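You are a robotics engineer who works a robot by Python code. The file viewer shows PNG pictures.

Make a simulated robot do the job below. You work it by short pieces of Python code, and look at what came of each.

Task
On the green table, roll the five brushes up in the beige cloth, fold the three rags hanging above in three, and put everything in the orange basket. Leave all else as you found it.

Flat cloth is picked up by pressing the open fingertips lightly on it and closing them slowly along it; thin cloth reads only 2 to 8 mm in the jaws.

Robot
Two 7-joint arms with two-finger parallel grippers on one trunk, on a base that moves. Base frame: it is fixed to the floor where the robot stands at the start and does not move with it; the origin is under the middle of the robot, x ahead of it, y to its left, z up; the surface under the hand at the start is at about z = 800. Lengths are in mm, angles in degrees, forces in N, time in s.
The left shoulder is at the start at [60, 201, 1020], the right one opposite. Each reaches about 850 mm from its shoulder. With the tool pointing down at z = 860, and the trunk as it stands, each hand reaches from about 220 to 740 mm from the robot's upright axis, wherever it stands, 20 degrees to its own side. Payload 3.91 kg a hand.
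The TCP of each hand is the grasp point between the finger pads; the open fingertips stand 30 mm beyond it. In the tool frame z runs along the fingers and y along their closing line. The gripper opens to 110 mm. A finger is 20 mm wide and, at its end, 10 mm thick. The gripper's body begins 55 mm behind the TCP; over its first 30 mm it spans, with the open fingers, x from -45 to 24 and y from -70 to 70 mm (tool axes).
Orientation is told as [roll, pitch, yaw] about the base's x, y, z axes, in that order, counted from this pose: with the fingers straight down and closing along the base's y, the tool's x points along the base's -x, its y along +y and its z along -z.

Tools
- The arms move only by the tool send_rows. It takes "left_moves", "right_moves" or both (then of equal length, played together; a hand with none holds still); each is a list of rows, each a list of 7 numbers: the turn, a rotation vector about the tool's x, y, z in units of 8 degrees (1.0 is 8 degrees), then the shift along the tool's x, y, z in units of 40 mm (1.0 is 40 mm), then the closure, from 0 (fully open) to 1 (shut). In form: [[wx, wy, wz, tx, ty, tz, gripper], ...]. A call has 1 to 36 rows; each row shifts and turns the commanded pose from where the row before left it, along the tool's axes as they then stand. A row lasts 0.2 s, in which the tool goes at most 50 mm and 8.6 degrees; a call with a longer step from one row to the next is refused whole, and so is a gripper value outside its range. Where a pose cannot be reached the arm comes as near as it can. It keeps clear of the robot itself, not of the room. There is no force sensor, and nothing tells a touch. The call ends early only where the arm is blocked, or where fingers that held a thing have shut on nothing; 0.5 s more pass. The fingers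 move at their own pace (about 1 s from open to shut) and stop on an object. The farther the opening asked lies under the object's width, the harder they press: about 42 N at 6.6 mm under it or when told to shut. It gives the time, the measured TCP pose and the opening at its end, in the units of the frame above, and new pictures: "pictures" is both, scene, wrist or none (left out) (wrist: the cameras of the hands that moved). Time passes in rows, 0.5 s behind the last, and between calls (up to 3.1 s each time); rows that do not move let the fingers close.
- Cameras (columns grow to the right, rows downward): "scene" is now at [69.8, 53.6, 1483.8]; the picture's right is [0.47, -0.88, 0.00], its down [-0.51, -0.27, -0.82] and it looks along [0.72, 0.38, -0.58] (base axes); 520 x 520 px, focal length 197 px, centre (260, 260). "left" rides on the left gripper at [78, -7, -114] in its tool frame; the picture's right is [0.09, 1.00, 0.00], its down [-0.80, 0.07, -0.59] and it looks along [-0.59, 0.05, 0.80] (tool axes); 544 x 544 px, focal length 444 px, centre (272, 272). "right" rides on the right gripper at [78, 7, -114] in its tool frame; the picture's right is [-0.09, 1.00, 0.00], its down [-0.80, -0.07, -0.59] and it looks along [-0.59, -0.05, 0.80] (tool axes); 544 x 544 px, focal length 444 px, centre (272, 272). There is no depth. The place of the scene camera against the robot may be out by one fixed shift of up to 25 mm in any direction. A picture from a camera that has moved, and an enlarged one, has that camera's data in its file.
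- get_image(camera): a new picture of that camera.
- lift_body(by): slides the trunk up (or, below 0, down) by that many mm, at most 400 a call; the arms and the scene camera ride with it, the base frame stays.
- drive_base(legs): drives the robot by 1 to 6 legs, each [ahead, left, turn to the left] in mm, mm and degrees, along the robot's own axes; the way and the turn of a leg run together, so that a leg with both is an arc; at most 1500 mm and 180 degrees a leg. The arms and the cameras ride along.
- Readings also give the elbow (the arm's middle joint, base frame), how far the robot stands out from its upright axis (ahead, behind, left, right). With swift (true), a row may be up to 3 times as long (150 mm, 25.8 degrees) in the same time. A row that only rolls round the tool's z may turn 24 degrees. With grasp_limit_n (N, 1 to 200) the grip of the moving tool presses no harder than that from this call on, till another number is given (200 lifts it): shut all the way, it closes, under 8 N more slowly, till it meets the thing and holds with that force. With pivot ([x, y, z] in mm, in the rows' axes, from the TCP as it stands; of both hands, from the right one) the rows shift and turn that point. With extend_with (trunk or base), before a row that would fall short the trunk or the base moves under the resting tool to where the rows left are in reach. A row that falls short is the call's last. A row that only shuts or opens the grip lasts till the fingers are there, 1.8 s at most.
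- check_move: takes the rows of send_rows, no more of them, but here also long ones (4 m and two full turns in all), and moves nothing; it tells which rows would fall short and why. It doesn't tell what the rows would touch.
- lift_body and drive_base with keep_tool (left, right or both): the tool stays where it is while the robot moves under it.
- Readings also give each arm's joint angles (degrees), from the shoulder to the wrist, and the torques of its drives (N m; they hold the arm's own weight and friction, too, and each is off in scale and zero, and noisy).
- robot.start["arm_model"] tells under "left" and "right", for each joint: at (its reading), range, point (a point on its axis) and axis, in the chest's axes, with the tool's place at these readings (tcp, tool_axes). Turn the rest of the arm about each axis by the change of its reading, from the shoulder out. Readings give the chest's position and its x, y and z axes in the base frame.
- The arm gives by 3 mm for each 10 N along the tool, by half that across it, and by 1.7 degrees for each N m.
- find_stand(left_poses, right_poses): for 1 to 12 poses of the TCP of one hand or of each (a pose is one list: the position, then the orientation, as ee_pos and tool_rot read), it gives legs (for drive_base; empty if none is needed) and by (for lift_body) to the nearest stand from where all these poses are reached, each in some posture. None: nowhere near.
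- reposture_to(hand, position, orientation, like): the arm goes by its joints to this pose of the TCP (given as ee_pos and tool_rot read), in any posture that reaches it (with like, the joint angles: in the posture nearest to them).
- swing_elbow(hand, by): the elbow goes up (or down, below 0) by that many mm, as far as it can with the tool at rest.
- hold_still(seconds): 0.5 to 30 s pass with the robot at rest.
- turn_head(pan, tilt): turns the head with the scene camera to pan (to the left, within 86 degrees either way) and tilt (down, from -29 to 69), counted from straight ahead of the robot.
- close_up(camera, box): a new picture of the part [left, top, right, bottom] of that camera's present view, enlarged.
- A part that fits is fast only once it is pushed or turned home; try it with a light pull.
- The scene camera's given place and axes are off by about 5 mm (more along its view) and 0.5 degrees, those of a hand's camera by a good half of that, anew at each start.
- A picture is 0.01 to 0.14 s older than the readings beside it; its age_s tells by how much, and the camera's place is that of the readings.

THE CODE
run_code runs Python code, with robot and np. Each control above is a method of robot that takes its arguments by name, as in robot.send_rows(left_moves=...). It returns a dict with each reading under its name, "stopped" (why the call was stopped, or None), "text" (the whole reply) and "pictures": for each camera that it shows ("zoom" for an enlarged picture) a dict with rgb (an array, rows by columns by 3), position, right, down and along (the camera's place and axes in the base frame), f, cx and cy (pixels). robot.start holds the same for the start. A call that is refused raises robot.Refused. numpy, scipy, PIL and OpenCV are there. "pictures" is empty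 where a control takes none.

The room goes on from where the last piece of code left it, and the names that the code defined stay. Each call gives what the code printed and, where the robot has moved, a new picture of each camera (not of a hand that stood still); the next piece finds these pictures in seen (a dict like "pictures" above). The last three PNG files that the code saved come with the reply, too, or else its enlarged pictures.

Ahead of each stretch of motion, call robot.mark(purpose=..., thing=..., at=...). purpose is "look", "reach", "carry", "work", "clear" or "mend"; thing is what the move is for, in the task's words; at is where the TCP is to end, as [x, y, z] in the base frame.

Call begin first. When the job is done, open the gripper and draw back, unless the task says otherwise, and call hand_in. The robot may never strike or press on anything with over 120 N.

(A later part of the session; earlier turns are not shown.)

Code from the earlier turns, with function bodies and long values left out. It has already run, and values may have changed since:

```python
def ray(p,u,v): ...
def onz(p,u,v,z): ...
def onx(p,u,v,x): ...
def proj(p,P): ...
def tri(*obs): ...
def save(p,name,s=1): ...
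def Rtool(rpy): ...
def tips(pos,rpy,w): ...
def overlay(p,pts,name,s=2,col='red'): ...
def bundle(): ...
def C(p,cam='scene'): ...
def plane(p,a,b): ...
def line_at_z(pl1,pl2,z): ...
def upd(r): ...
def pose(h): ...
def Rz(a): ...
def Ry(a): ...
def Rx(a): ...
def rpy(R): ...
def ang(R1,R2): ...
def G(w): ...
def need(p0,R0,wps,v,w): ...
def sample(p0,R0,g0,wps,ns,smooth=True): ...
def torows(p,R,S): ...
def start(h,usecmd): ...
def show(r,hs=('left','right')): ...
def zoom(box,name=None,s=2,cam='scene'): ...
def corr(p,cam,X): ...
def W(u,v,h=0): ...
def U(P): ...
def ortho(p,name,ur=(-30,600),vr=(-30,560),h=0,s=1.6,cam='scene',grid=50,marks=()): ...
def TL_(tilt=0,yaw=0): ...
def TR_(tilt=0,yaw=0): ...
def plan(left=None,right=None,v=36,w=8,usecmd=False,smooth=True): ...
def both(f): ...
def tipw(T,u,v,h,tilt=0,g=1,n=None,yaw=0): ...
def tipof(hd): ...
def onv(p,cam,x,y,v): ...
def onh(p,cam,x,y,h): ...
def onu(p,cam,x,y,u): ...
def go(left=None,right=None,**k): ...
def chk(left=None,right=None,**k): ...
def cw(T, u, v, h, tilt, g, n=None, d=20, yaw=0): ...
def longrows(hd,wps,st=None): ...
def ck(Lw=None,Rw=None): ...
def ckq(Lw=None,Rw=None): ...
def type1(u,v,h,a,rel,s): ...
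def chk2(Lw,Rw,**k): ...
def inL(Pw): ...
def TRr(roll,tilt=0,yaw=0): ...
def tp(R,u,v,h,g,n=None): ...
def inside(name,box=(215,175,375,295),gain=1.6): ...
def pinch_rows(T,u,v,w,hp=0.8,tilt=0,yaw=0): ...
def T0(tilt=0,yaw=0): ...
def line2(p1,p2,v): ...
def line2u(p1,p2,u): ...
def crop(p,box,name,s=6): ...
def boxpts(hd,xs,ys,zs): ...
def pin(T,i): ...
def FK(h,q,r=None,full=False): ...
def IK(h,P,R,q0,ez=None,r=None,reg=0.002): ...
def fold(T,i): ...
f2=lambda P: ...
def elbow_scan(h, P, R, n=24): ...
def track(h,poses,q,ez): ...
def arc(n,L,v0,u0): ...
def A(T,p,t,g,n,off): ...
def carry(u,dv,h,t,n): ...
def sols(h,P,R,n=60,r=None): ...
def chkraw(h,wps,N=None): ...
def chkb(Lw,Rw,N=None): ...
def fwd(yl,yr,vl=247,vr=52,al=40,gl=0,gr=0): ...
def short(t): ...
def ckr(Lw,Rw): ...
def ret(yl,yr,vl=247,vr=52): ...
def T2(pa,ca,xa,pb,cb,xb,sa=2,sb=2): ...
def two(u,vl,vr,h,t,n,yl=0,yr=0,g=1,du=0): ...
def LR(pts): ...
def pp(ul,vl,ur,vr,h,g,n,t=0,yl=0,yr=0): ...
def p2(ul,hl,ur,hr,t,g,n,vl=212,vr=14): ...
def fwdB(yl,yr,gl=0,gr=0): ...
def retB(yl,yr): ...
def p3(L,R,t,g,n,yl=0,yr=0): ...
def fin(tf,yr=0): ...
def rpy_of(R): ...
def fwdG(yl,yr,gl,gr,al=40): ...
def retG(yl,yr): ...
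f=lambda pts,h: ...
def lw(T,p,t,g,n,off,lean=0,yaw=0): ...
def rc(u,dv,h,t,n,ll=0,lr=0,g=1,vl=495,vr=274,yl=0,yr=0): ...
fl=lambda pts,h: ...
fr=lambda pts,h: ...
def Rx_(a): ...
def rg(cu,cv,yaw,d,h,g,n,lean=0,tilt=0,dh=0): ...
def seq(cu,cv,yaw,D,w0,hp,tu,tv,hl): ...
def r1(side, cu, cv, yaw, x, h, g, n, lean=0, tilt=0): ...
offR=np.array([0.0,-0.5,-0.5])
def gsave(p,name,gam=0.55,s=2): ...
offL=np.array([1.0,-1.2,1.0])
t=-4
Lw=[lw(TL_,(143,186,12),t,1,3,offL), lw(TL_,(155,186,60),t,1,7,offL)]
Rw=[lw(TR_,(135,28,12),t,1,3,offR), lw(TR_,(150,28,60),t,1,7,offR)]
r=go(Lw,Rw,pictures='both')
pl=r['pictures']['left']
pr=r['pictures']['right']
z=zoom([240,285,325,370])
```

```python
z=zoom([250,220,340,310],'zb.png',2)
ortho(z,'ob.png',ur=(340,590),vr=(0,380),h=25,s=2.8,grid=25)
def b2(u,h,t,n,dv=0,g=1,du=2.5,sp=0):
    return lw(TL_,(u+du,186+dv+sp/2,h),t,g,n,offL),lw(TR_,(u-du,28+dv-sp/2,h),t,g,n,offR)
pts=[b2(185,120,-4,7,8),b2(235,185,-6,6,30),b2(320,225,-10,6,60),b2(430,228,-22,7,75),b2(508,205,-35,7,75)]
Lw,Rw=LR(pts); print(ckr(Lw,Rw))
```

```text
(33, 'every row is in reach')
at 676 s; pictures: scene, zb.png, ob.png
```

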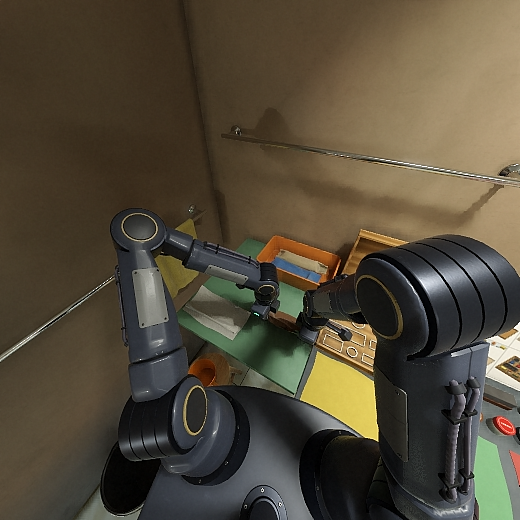

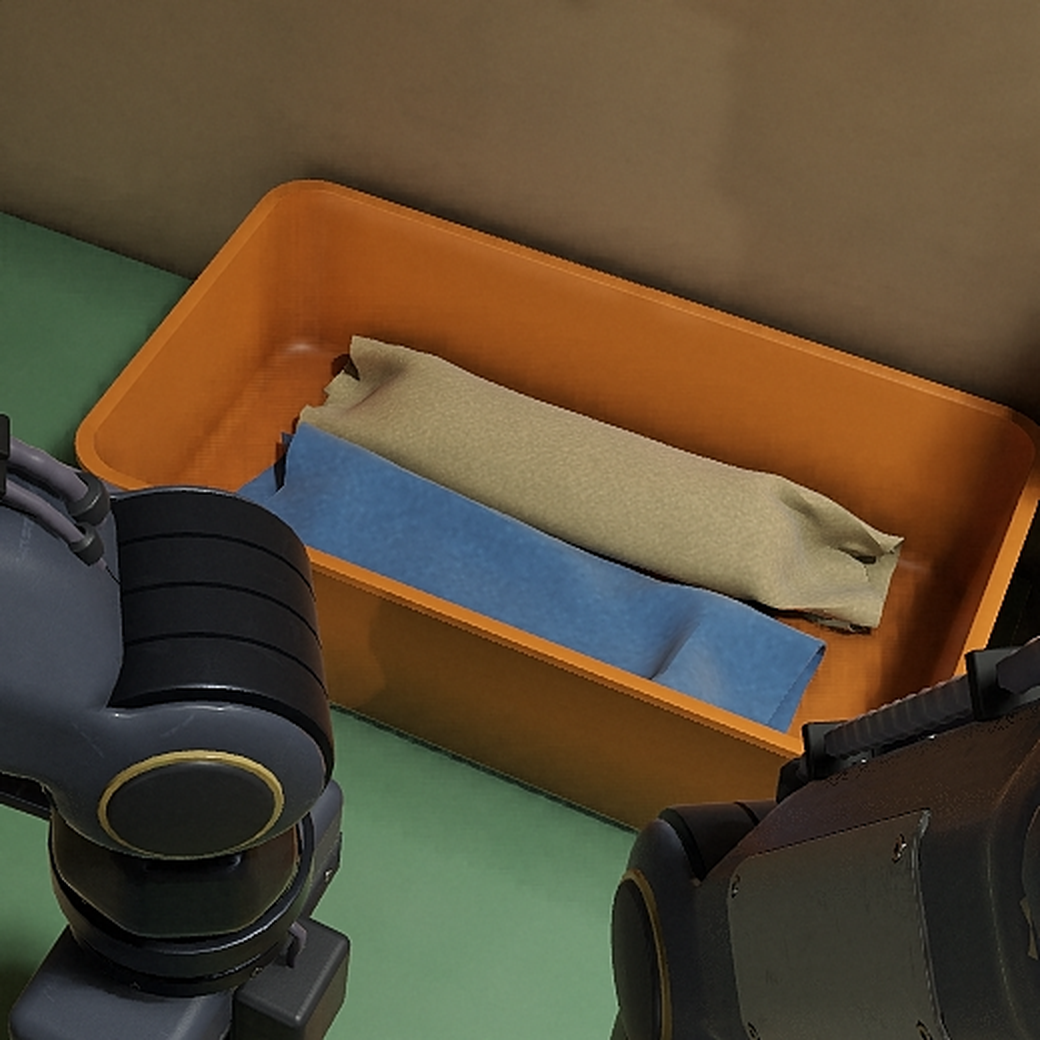

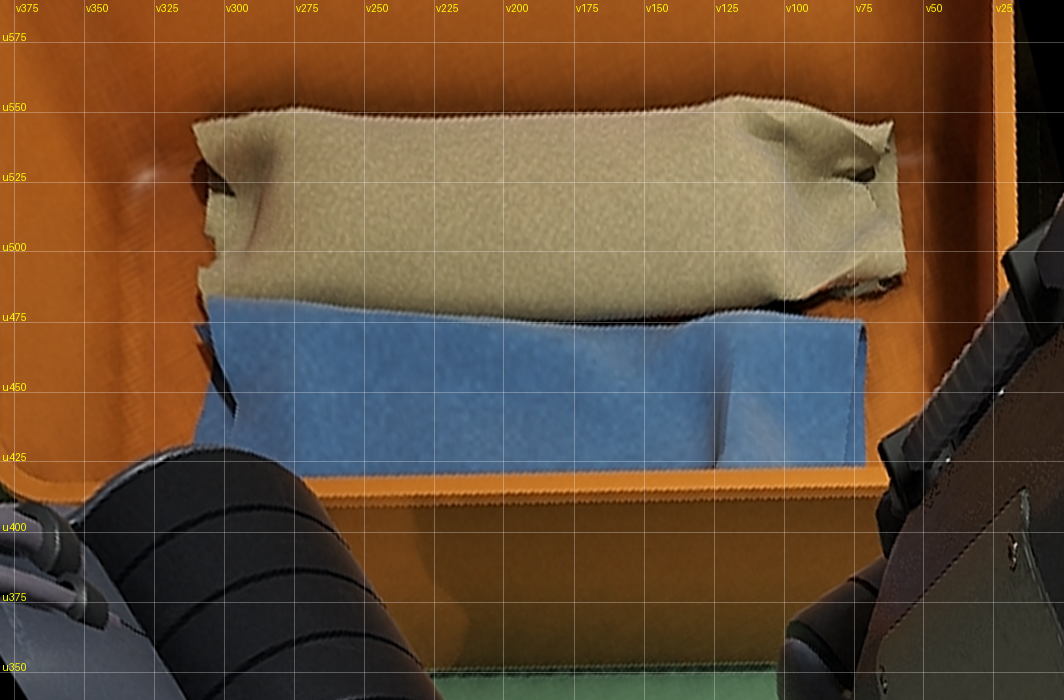

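```python
pts=[b2(180,115,-4,7,4),b2(225,180,-6,7,28),b2(300,225,-10,8,65,sp=2)]
Lw,Rw=LR(pts)
robot.mark(purpose='carry',thing='brown rag',at=list(map(float,Lw[-1][0])))
r=go(Lw,Rw,pictures='both')
pl=r['pictures']['left']; pr=r['pictures']['right']
gsave(pl,'l.png',0.6); gsave(pr,'r.png',0.7)
z=zoom([235,225,345,335]);gsave(z,'z.png',0.7)
print(tipof('left'),tipof('right'))
```

```text
left err [-0.2 -1.8  0.7] ang 0.2
right err [ 0.2  0.7 -0.7] ang 0.1
t 680.4 stopped None
left [696.4, 499.3, 1111.7] [10.1, 0.2, -94.5] w 3.0 q [15.4, 45.8, 53.6, 78.0, -57.2, 78.5, -62.4] tq [-3.91, -16.09, 4.2, -4.72, -0.61, -0.15, -0.01] elb [392.0, 663.0, 1329.0]
right [680.0, 342.0, 1111.8] [-10.1, -0.1, 85.4] w 2.8 q [-54.7, 45.2, -42.0, 81.0, 4.3, 61.4, -56.2] tq [-4.04, -13.0, -2.12, -6.1, -0.44, 0.04, -0.01] elb [379.0, 211.0, 1421.0]
[301.5 251.5 224.7] [297.7  93.3 224.8]
at 682 s; pictures: scene, right, left, l.png, r.png, z.png
```

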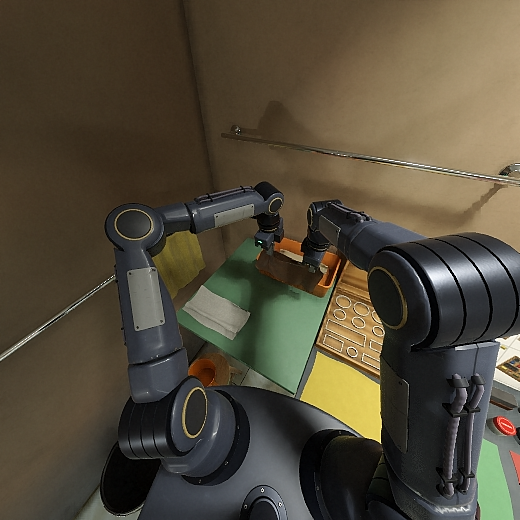

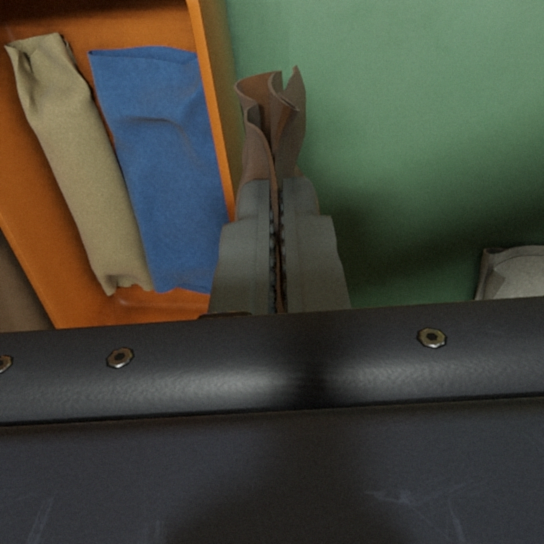

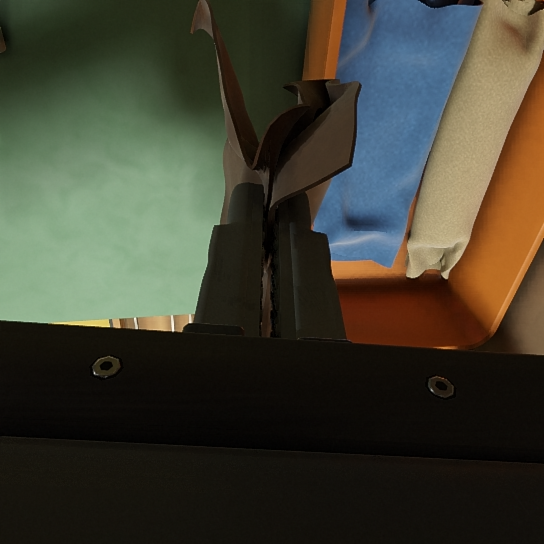

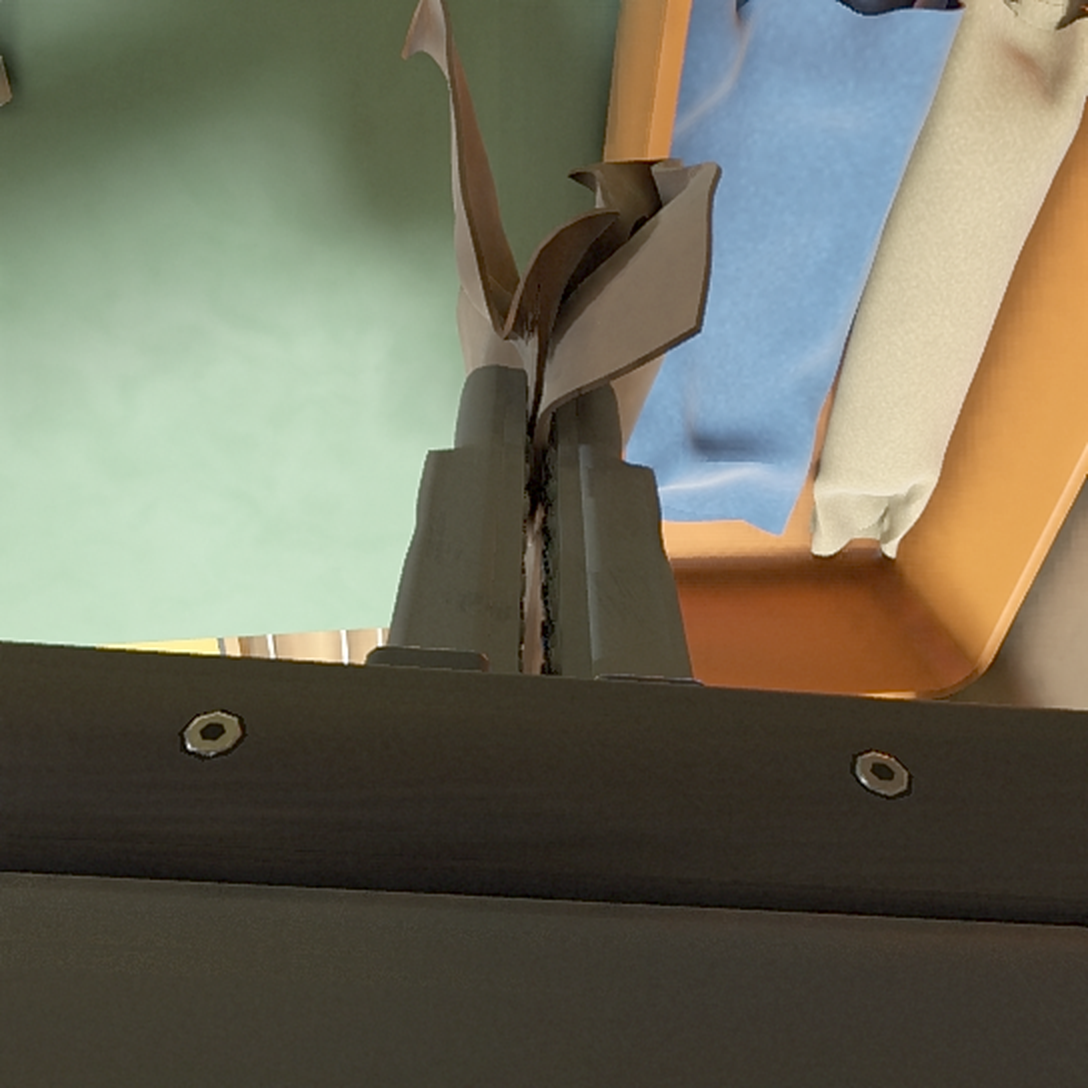

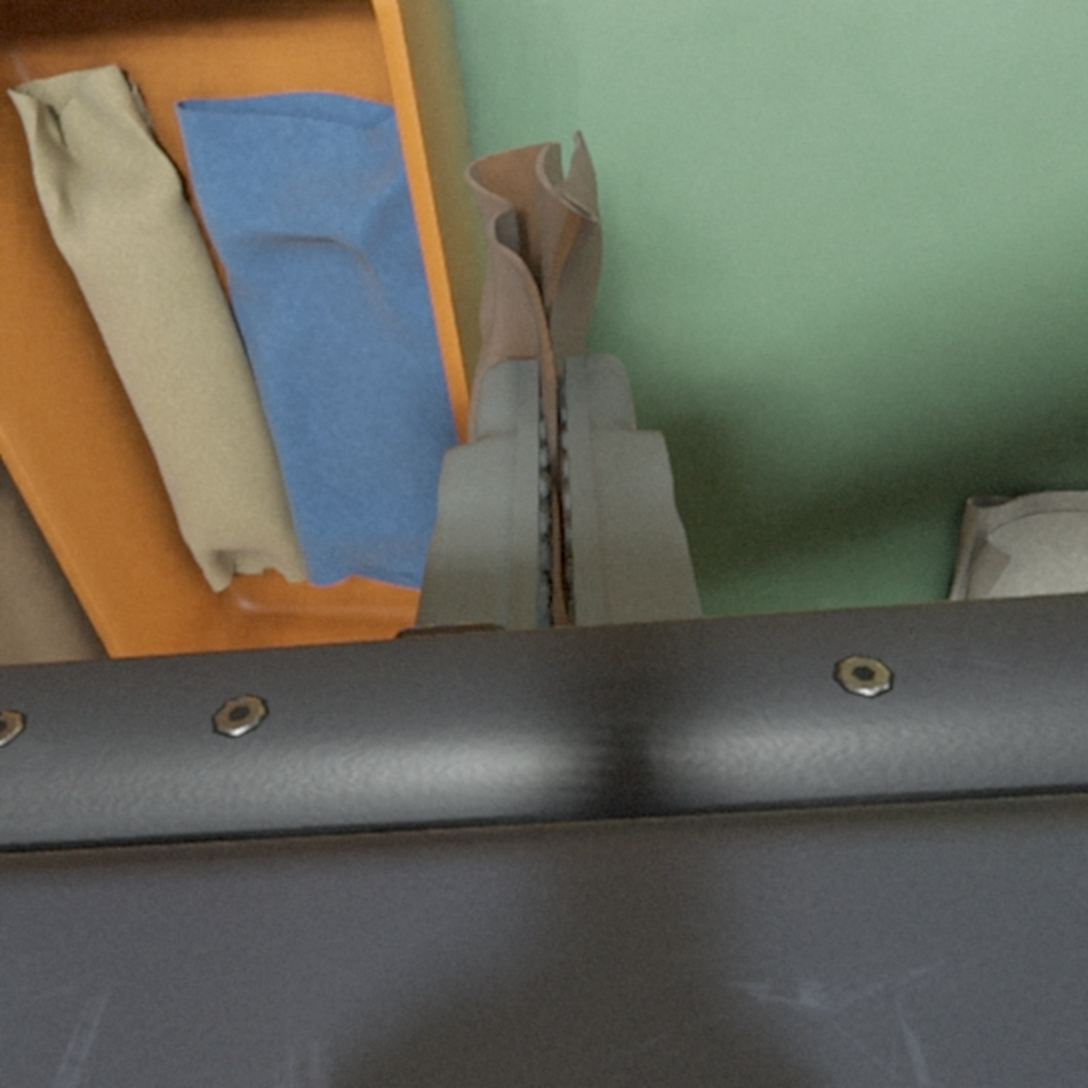

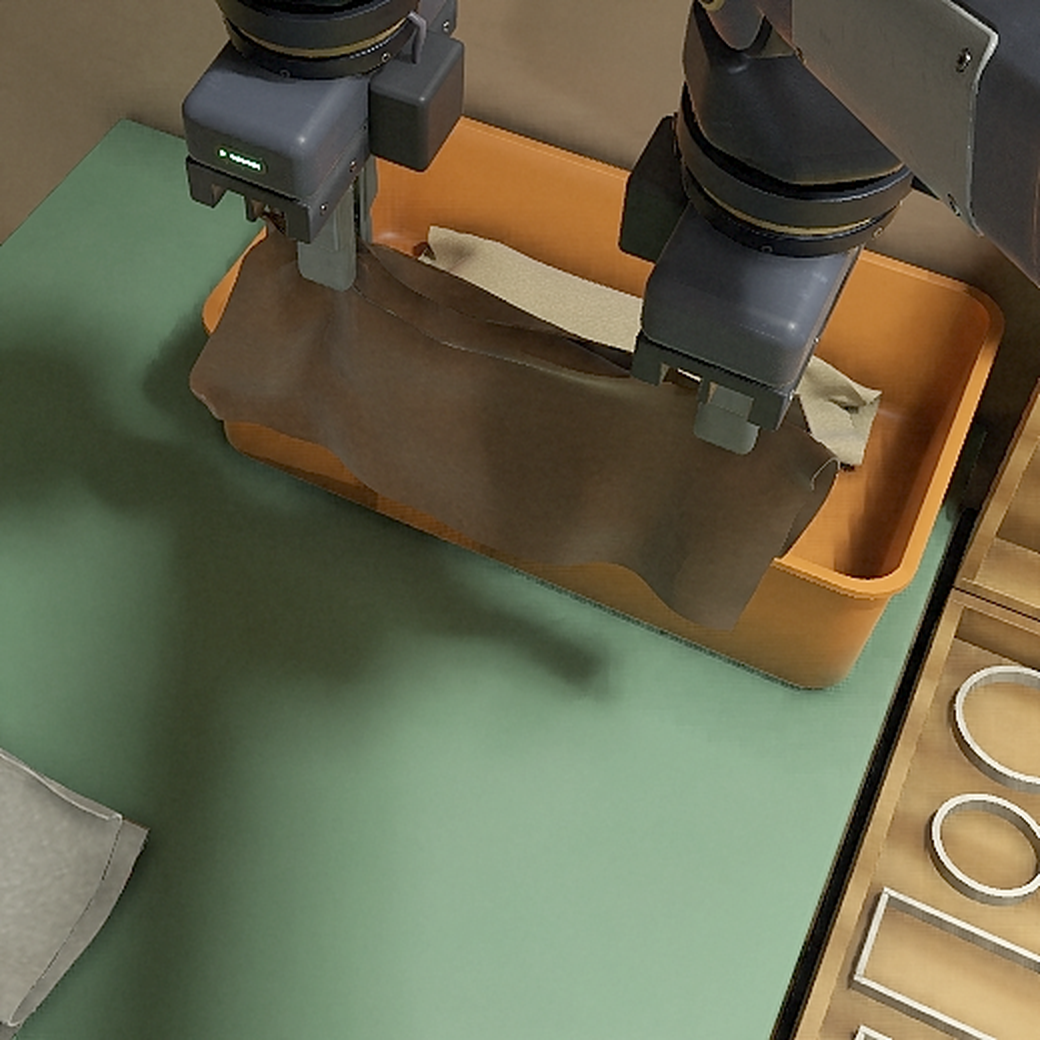

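```python
def onu(p,cam,x,y,u):
    a=onh(p,cam,x,y,0); b=onh(p,cam,x,y,200); k=(u-a[0])/(b[0]-a[0]); return a+k*(b-a)
for x,y in [(192,385),(215,415),(320,445),(450,540),(520,565),(610,562),(690,622),(735,625),(838,462),(268,228),(450,345),(460,315)]:
    print((x,y),np.round(onu(z,'scene',x/2,y/2,298)))
print(T2(z,'scene',(735,625),pr,'right',(578,132)))
print(T2(z,'scene',(192,385),pl,'left',(405,55)))
```

```text
(192, 385) [298. 315. 123.]
(215, 415) [298. 303. 110.]
(320, 445) [298. 252. 120.]
(450, 540) [298. 190.  96.]
(520, 565) [298. 158.  99.]
(610, 562) [298. 123. 124.]
(690, 622) [298.  87. 109.]
(735, 625) [298.  70. 118.]
(838, 462) [298.  55. 223.]
(268, 228) [298. 279. 230.]
(450, 345) [298. 200. 206.]
(460, 315) [298. 198. 223.]
(array([309.3,  72.2, 104.5]), [0.9, 0.9])
(array([280.4, 299.7, 148.4]), [3.6, 3.6])
at 682 s; pictures: none, as the robot has not moved
```

```python
pts=[b2(365,236,-15,5,71,sp=2),b2(455,226,-25,6,72,sp=2),b2(506,190,-32,5,72,sp=2),b2(508,162,-32,4,72,sp=2),b2(478,128,-24,5,72,sp=2),b2(445,95,-14,5,72,sp=2)]
Lw,Rw=LR(pts)
if chk2(Lw,Rw):
    robot.mark(purpose='carry',thing='brown rag',at=list(map(float,Lw[-1][0])))
    r=go(Lw,Rw,pictures='both')
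    pl=r['pictures']['left']; pr=r['pictures']['right']
    gsave(pl,'l.png',0.6); gsave(pr,'r.png',0.7)
    z=zoom([250,220,340,310]);gsave(z,'z.png',0.7)
    print(tipof('left'),tipof('right'))
```

```text
30 every row is in reach
left err [ 0.2 -1.   1.3] ang 0.4
right err [-0.   1.1 -0.5] ang 0.1
t 688.7 stopped None
left [839.9, 495.6, 981.9] [14.4, 0.0, -94.7] w 3.0 q [5.2, 72.7, 45.5, 45.2, -66.9, 70.0, -74.5] tq [-5.9, -19.55, 3.59, -4.18, -0.48, -0.14, -0.03] elb [493.0, 601.0, 1215.0]
right [822.8, 337.9, 981.6] [-14.1, -0.1, 85.4] w 2.8 q [-32.9, 68.0, -36.9, 57.3, 9.1, 53.3, -63.2] tq [-4.69, -19.09, -2.26, -6.29, -0.36, 0.18, -0.08] elb [499.0, 248.0, 1308.0]
[447.  259.2  95.3] [442.4 100.7  95. ]
at 689 s; pictures: scene, right, left, l.png, r.png, z.png
```

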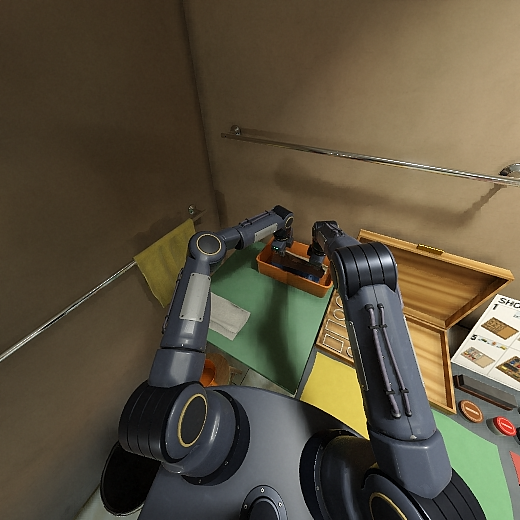

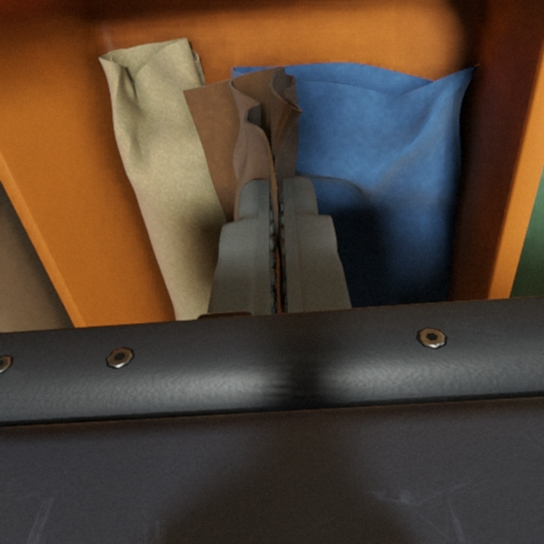

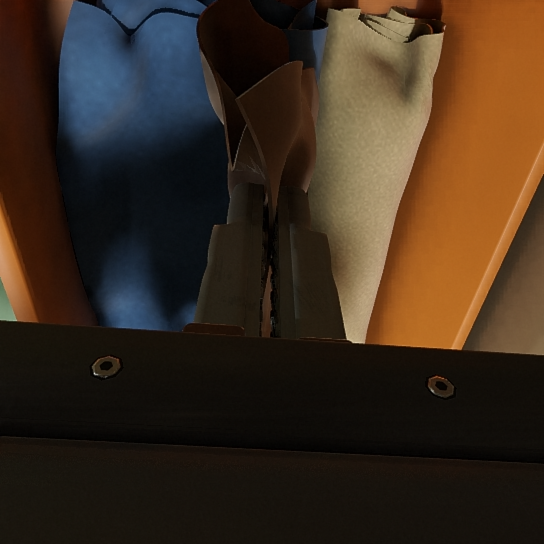

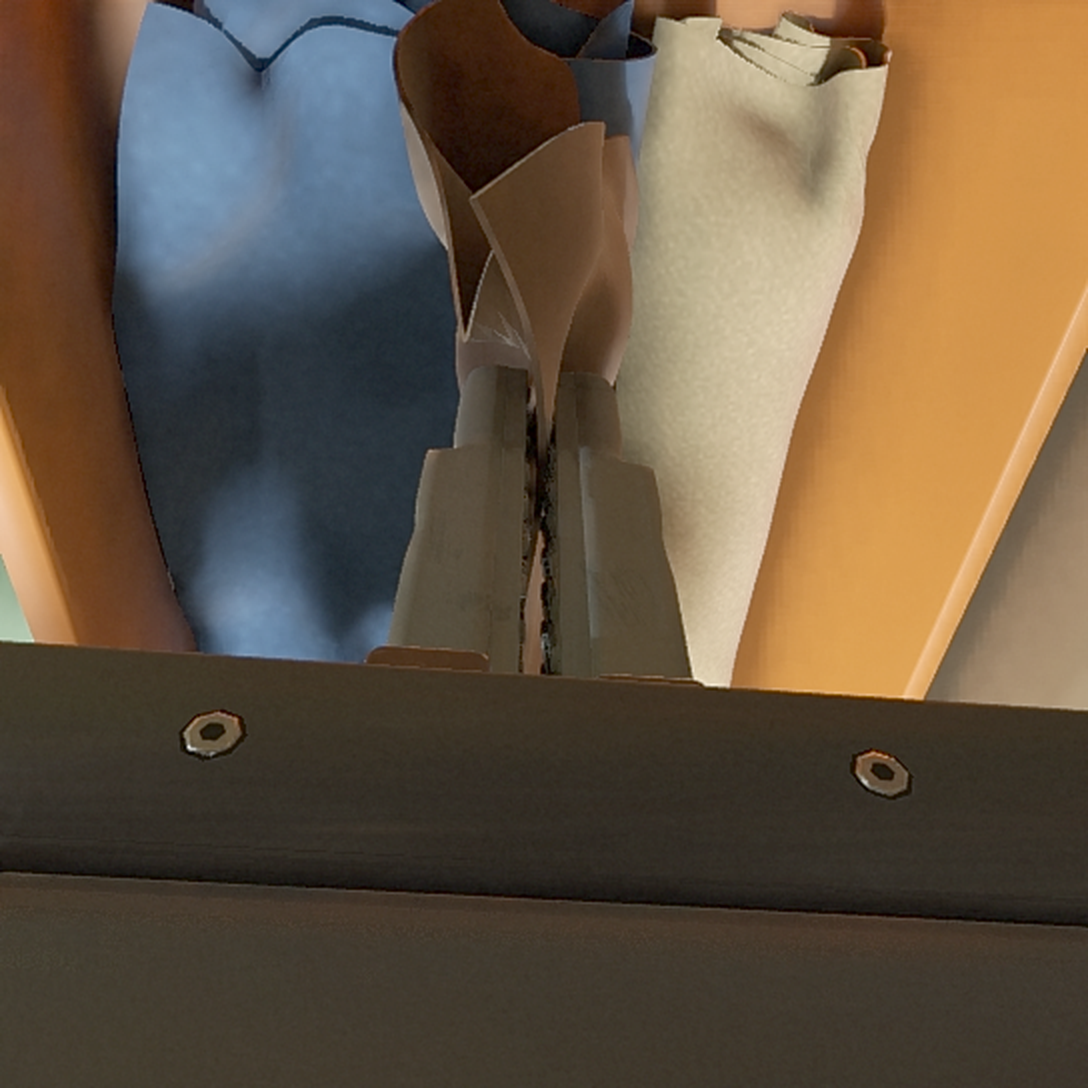

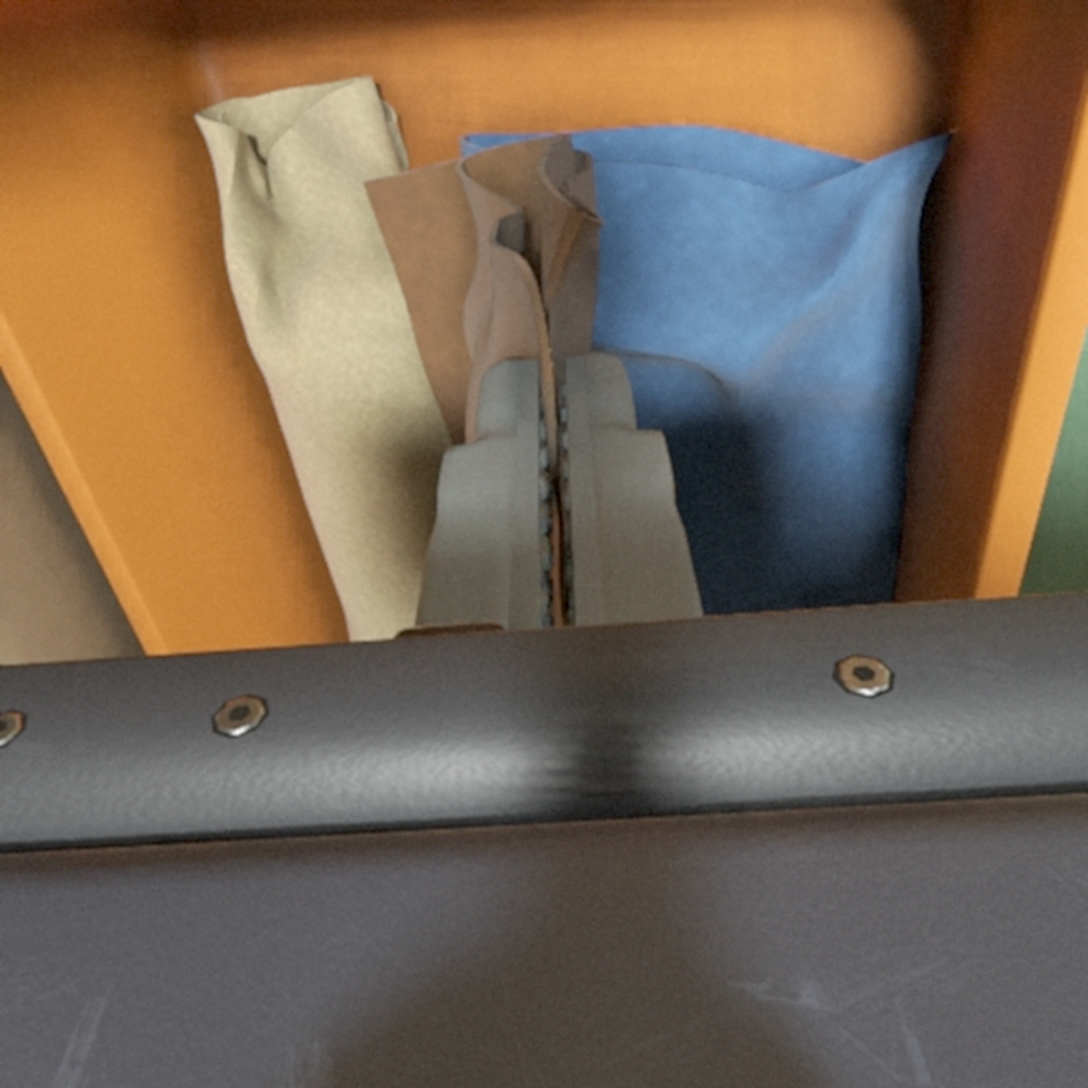

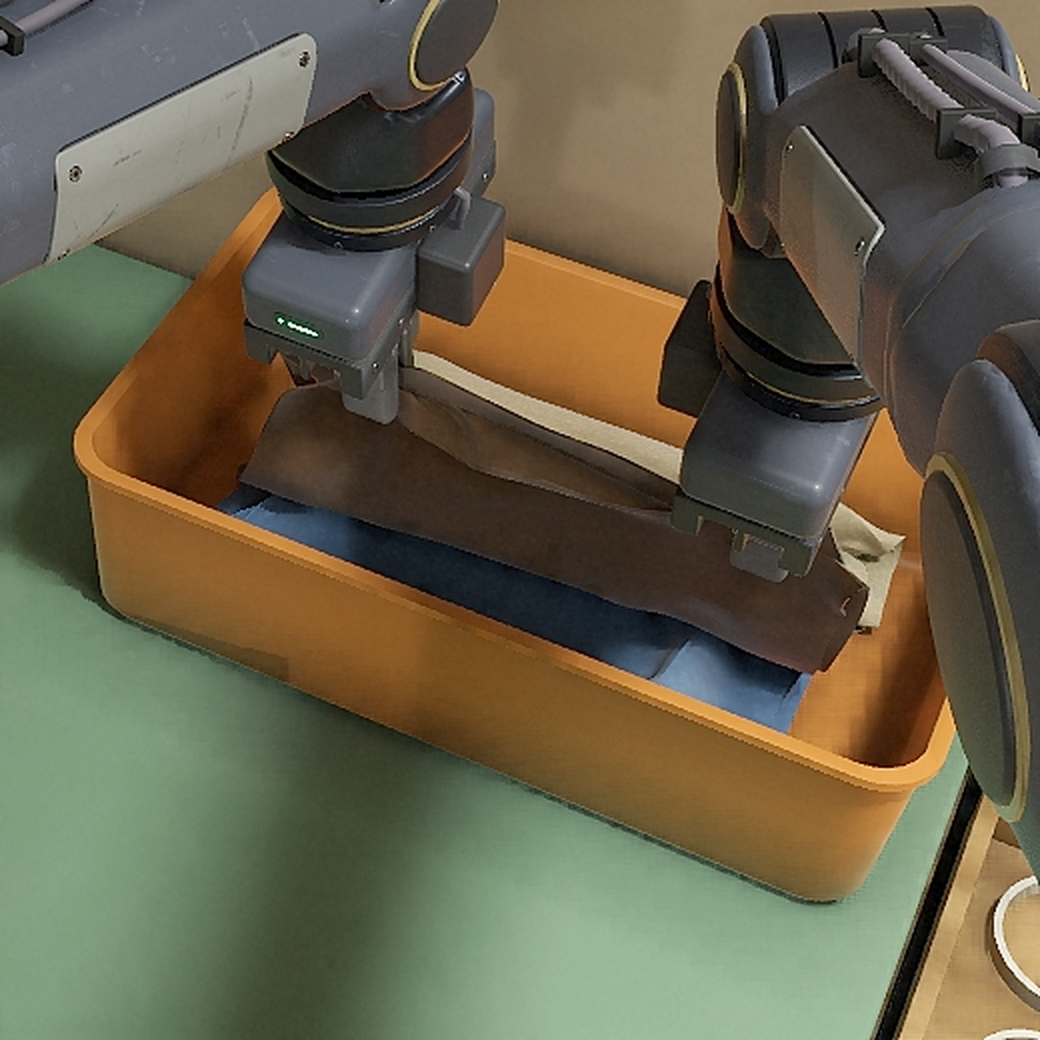

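```python
pts=[b2(418,60,-6,5,72,sp=2,du=3.5),b2(400,30,0,6,72,sp=2,du=4)]
Lw,Rw=LR(pts)
if chk2(Lw,Rw):
    robot.mark(purpose='carry',thing='brown rag',at=list(map(float,Lw[-1][0])))
    r=go(Lw,Rw,pictures='both')
    pl=r['pictures']['left']; pr=r['pictures']['right']
    gsave(pl,'l.png',0.6); gsave(pr,'r.png',0.7)
    z=zoom([250,220,340,310]);gsave(z,'z.png',0.7)
    print(tipof('left'),tipof('right'))
```

```text
11 every row is in reach
left err [ 0.6 -1.1  0.9] ang 0.4
right err [0.5 1.1 0.3] ang 0.5
t 691.7 stopped None
left [804.2, 498.4, 917.4] [0.2, 0.2, -94.9] w 3.0 q [4.6, 80.0, 44.1, 39.3, -65.3, 80.1, -77.7] tq [-6.12, -20.49, 2.78, -3.72, -0.48, 0.15, -0.03] elb [506.0, 587.0, 1177.0]
right [784.2, 341.0, 918.3] [-0.5, 0.0, 85.4] w 2.8 q [-27.9, 73.1, -31.2, 55.0, 11.7, 60.7, -64.8] tq [-5.16, -19.0, -1.77, -5.76, -0.36, 0.46, -0.06] elb [523.0, 244.0, 1275.0]
[403.8 259.2  29.9] [396.7 100.6  30.8]
at 692 s; pictures: scene, right, left, l.png, r.png, z.png
```

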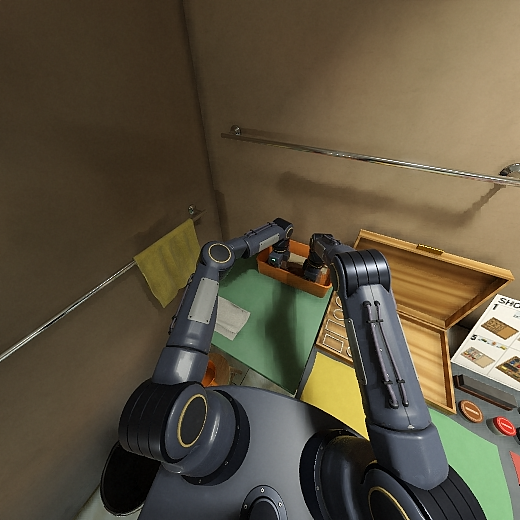

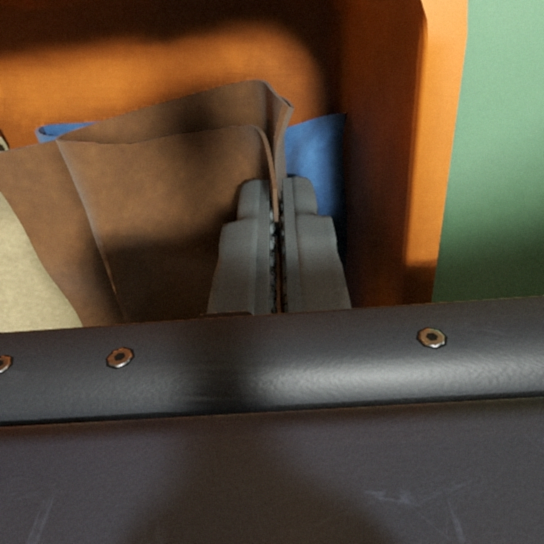

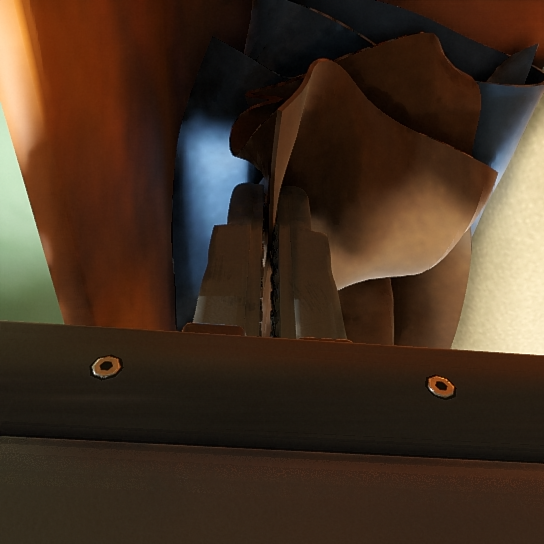

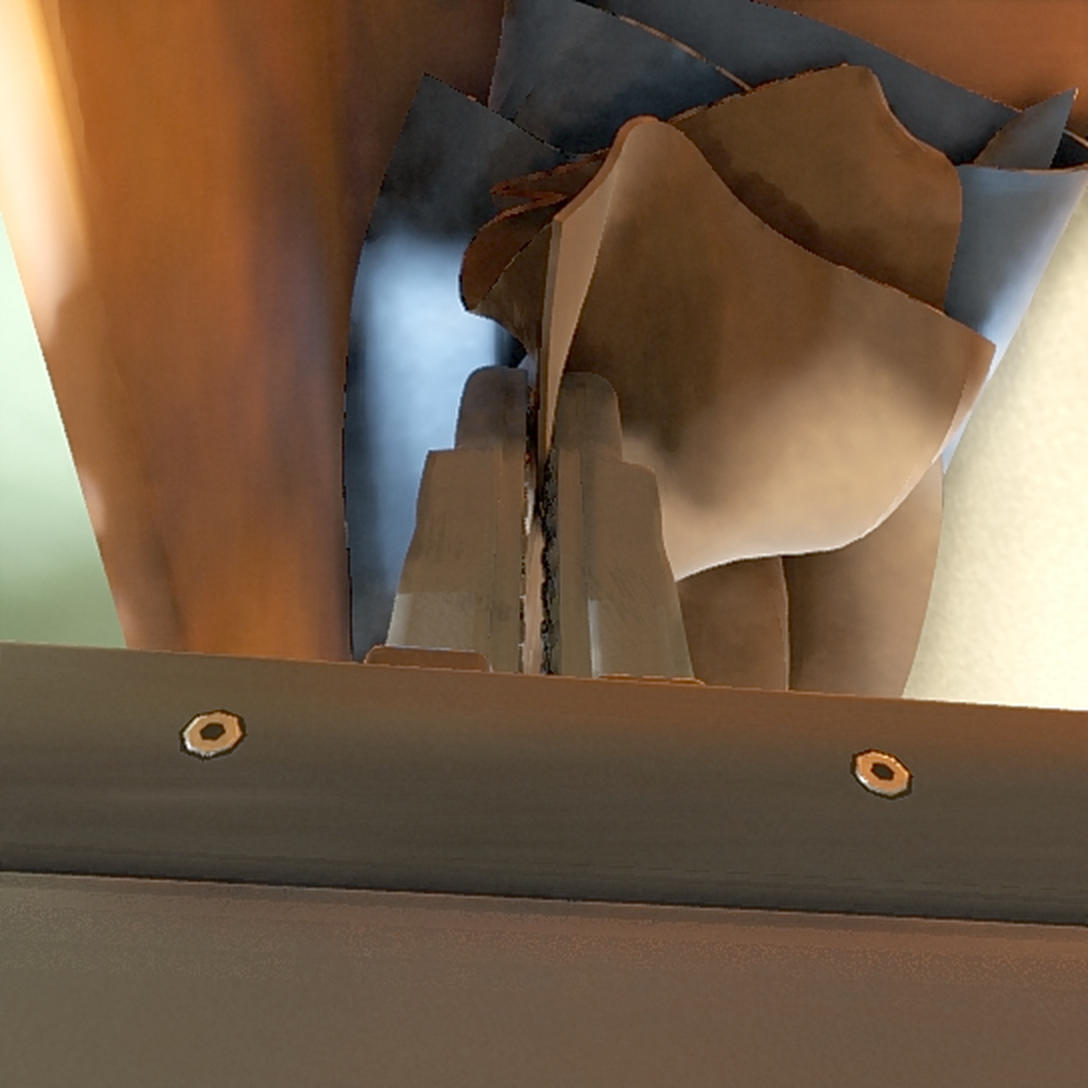

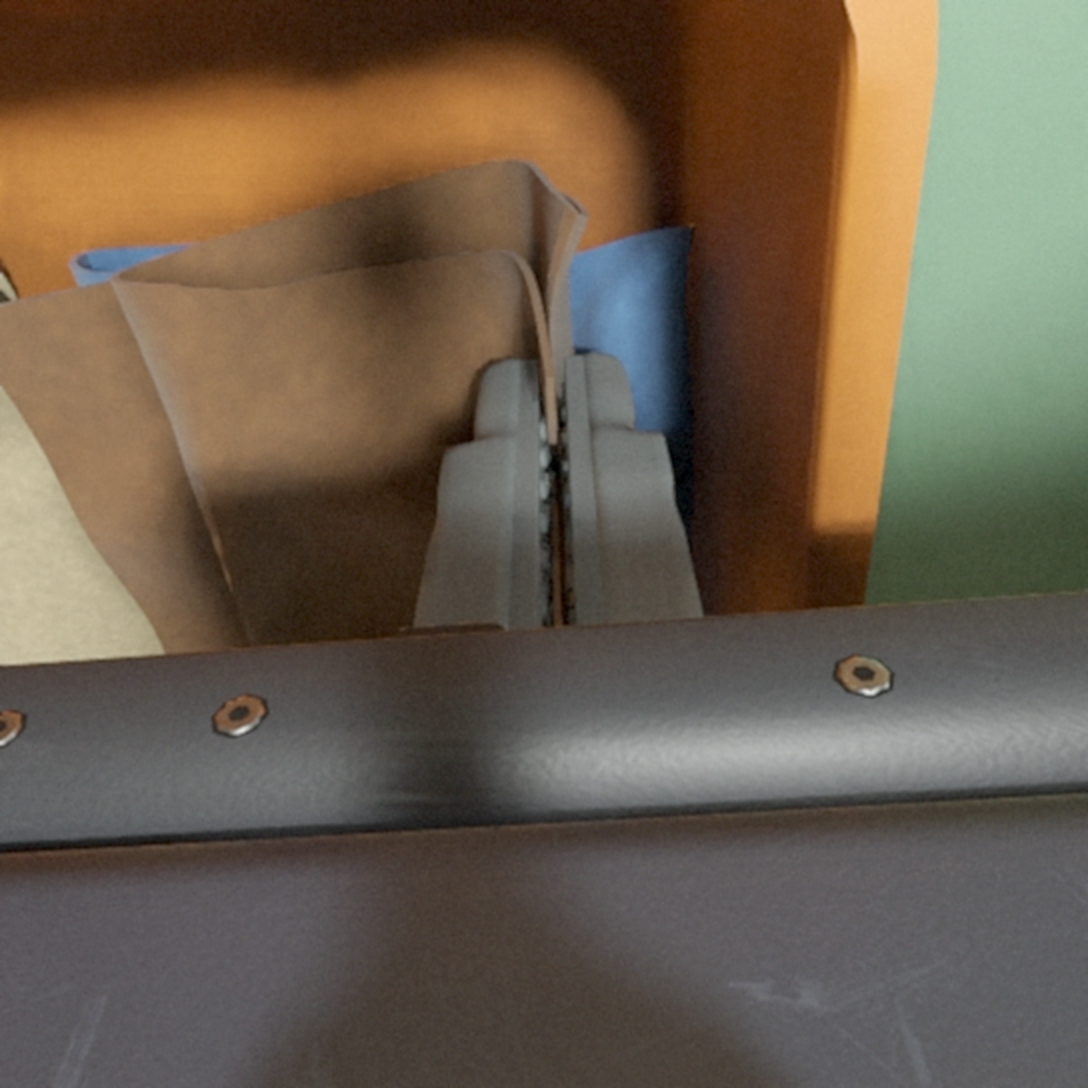

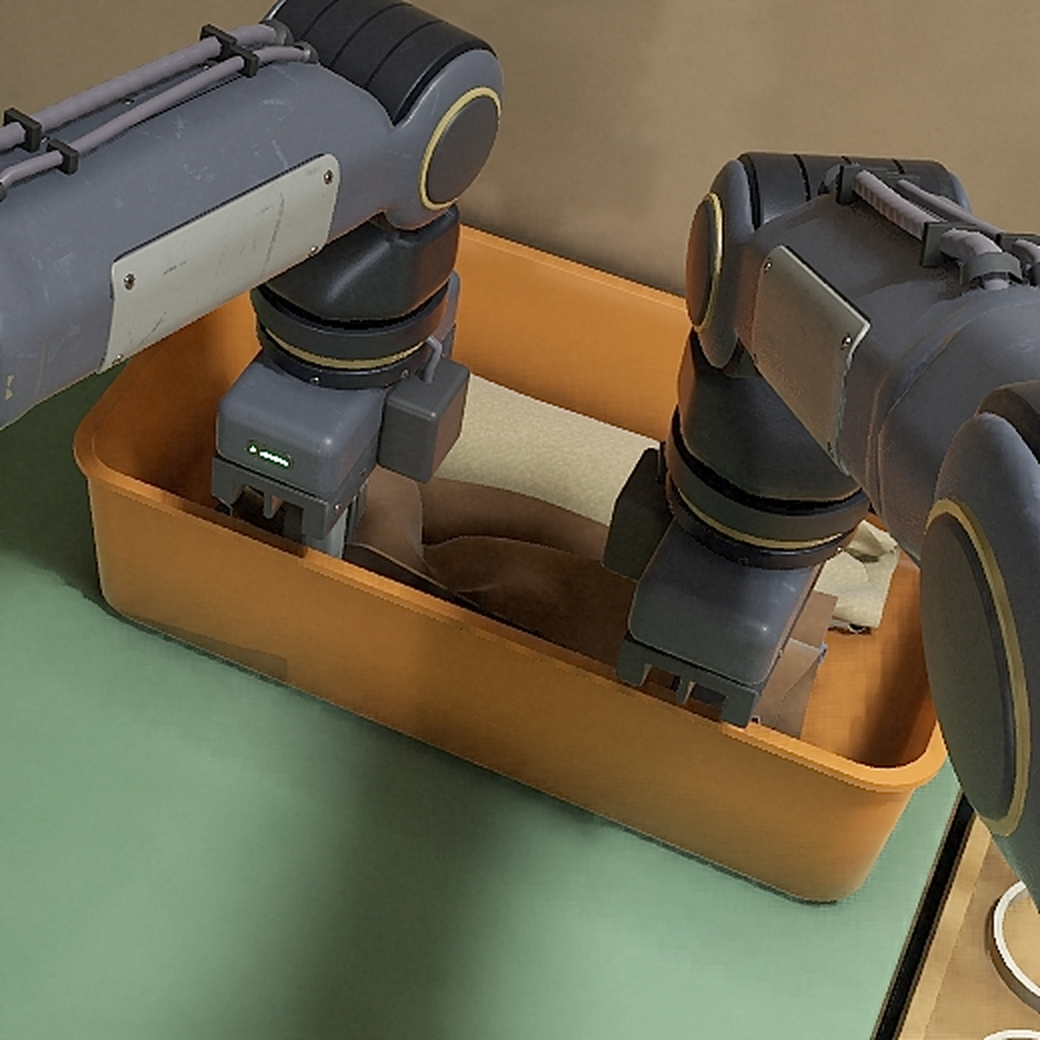

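```python
g=G(16)
pts=[b2(399,27,0,4,72,g=g,sp=2,du=3.5),b2(396,48,0,4,72,g=g,sp=2,du=2),b2(395,80,0,3,72,g=g,sp=2,du=1.5),b2(388,125,0,4,76,g=G(24),sp=2,du=1)]
Lw,Rw=LR(pts)
if chk2(Lw,Rw):
    robot.mark(purpose='clear',thing='brown rag',at=list(map(float,Lw[-1][0])))
    r=go(Lw,Rw,pictures='both')
    pl=r['pictures']['left']; pr=r['pictures']['right']
    gsave(pl,'l.png',0.6); gsave(pr,'r.png',0.7)
    z=zoom([250,220,340,310]);gsave(z,'z.png',0.7)
    print(tipof('left'),tipof('right'))
```

```text
15 every row is in reach
left err [ 0.1 -1.1  1. ] ang 0.1
right err [ 0.6  0.8 -0.2] ang 0.4
t 696.5 stopped None
left [789.0, 503.6, 1012.5] [0.1, 0.0, -94.7] w 24.6 q [4.2, 70.3, 47.2, 43.3, -62.8, 88.0, -76.6] tq [-6.92, -19.01, 3.68, -2.94, -0.01, -0.04, 0.0] elb [489.0, 599.0, 1229.0]
right [775.7, 345.4, 1012.8] [-0.3, 0.2, 85.4] w 22.3 q [-32.4, 65.0, -33.4, 54.1, 10.9, 70.9, -63.7] tq [-6.24, -18.48, -0.94, -6.58, -0.02, -0.08, -0.03] elb [497.0, 236.0, 1320.0]
[388.2 263.1 125. ] [387.7 104.2 125.3]
at 697 s; pictures: scene, right, left, l.png, r.png, z.png
```

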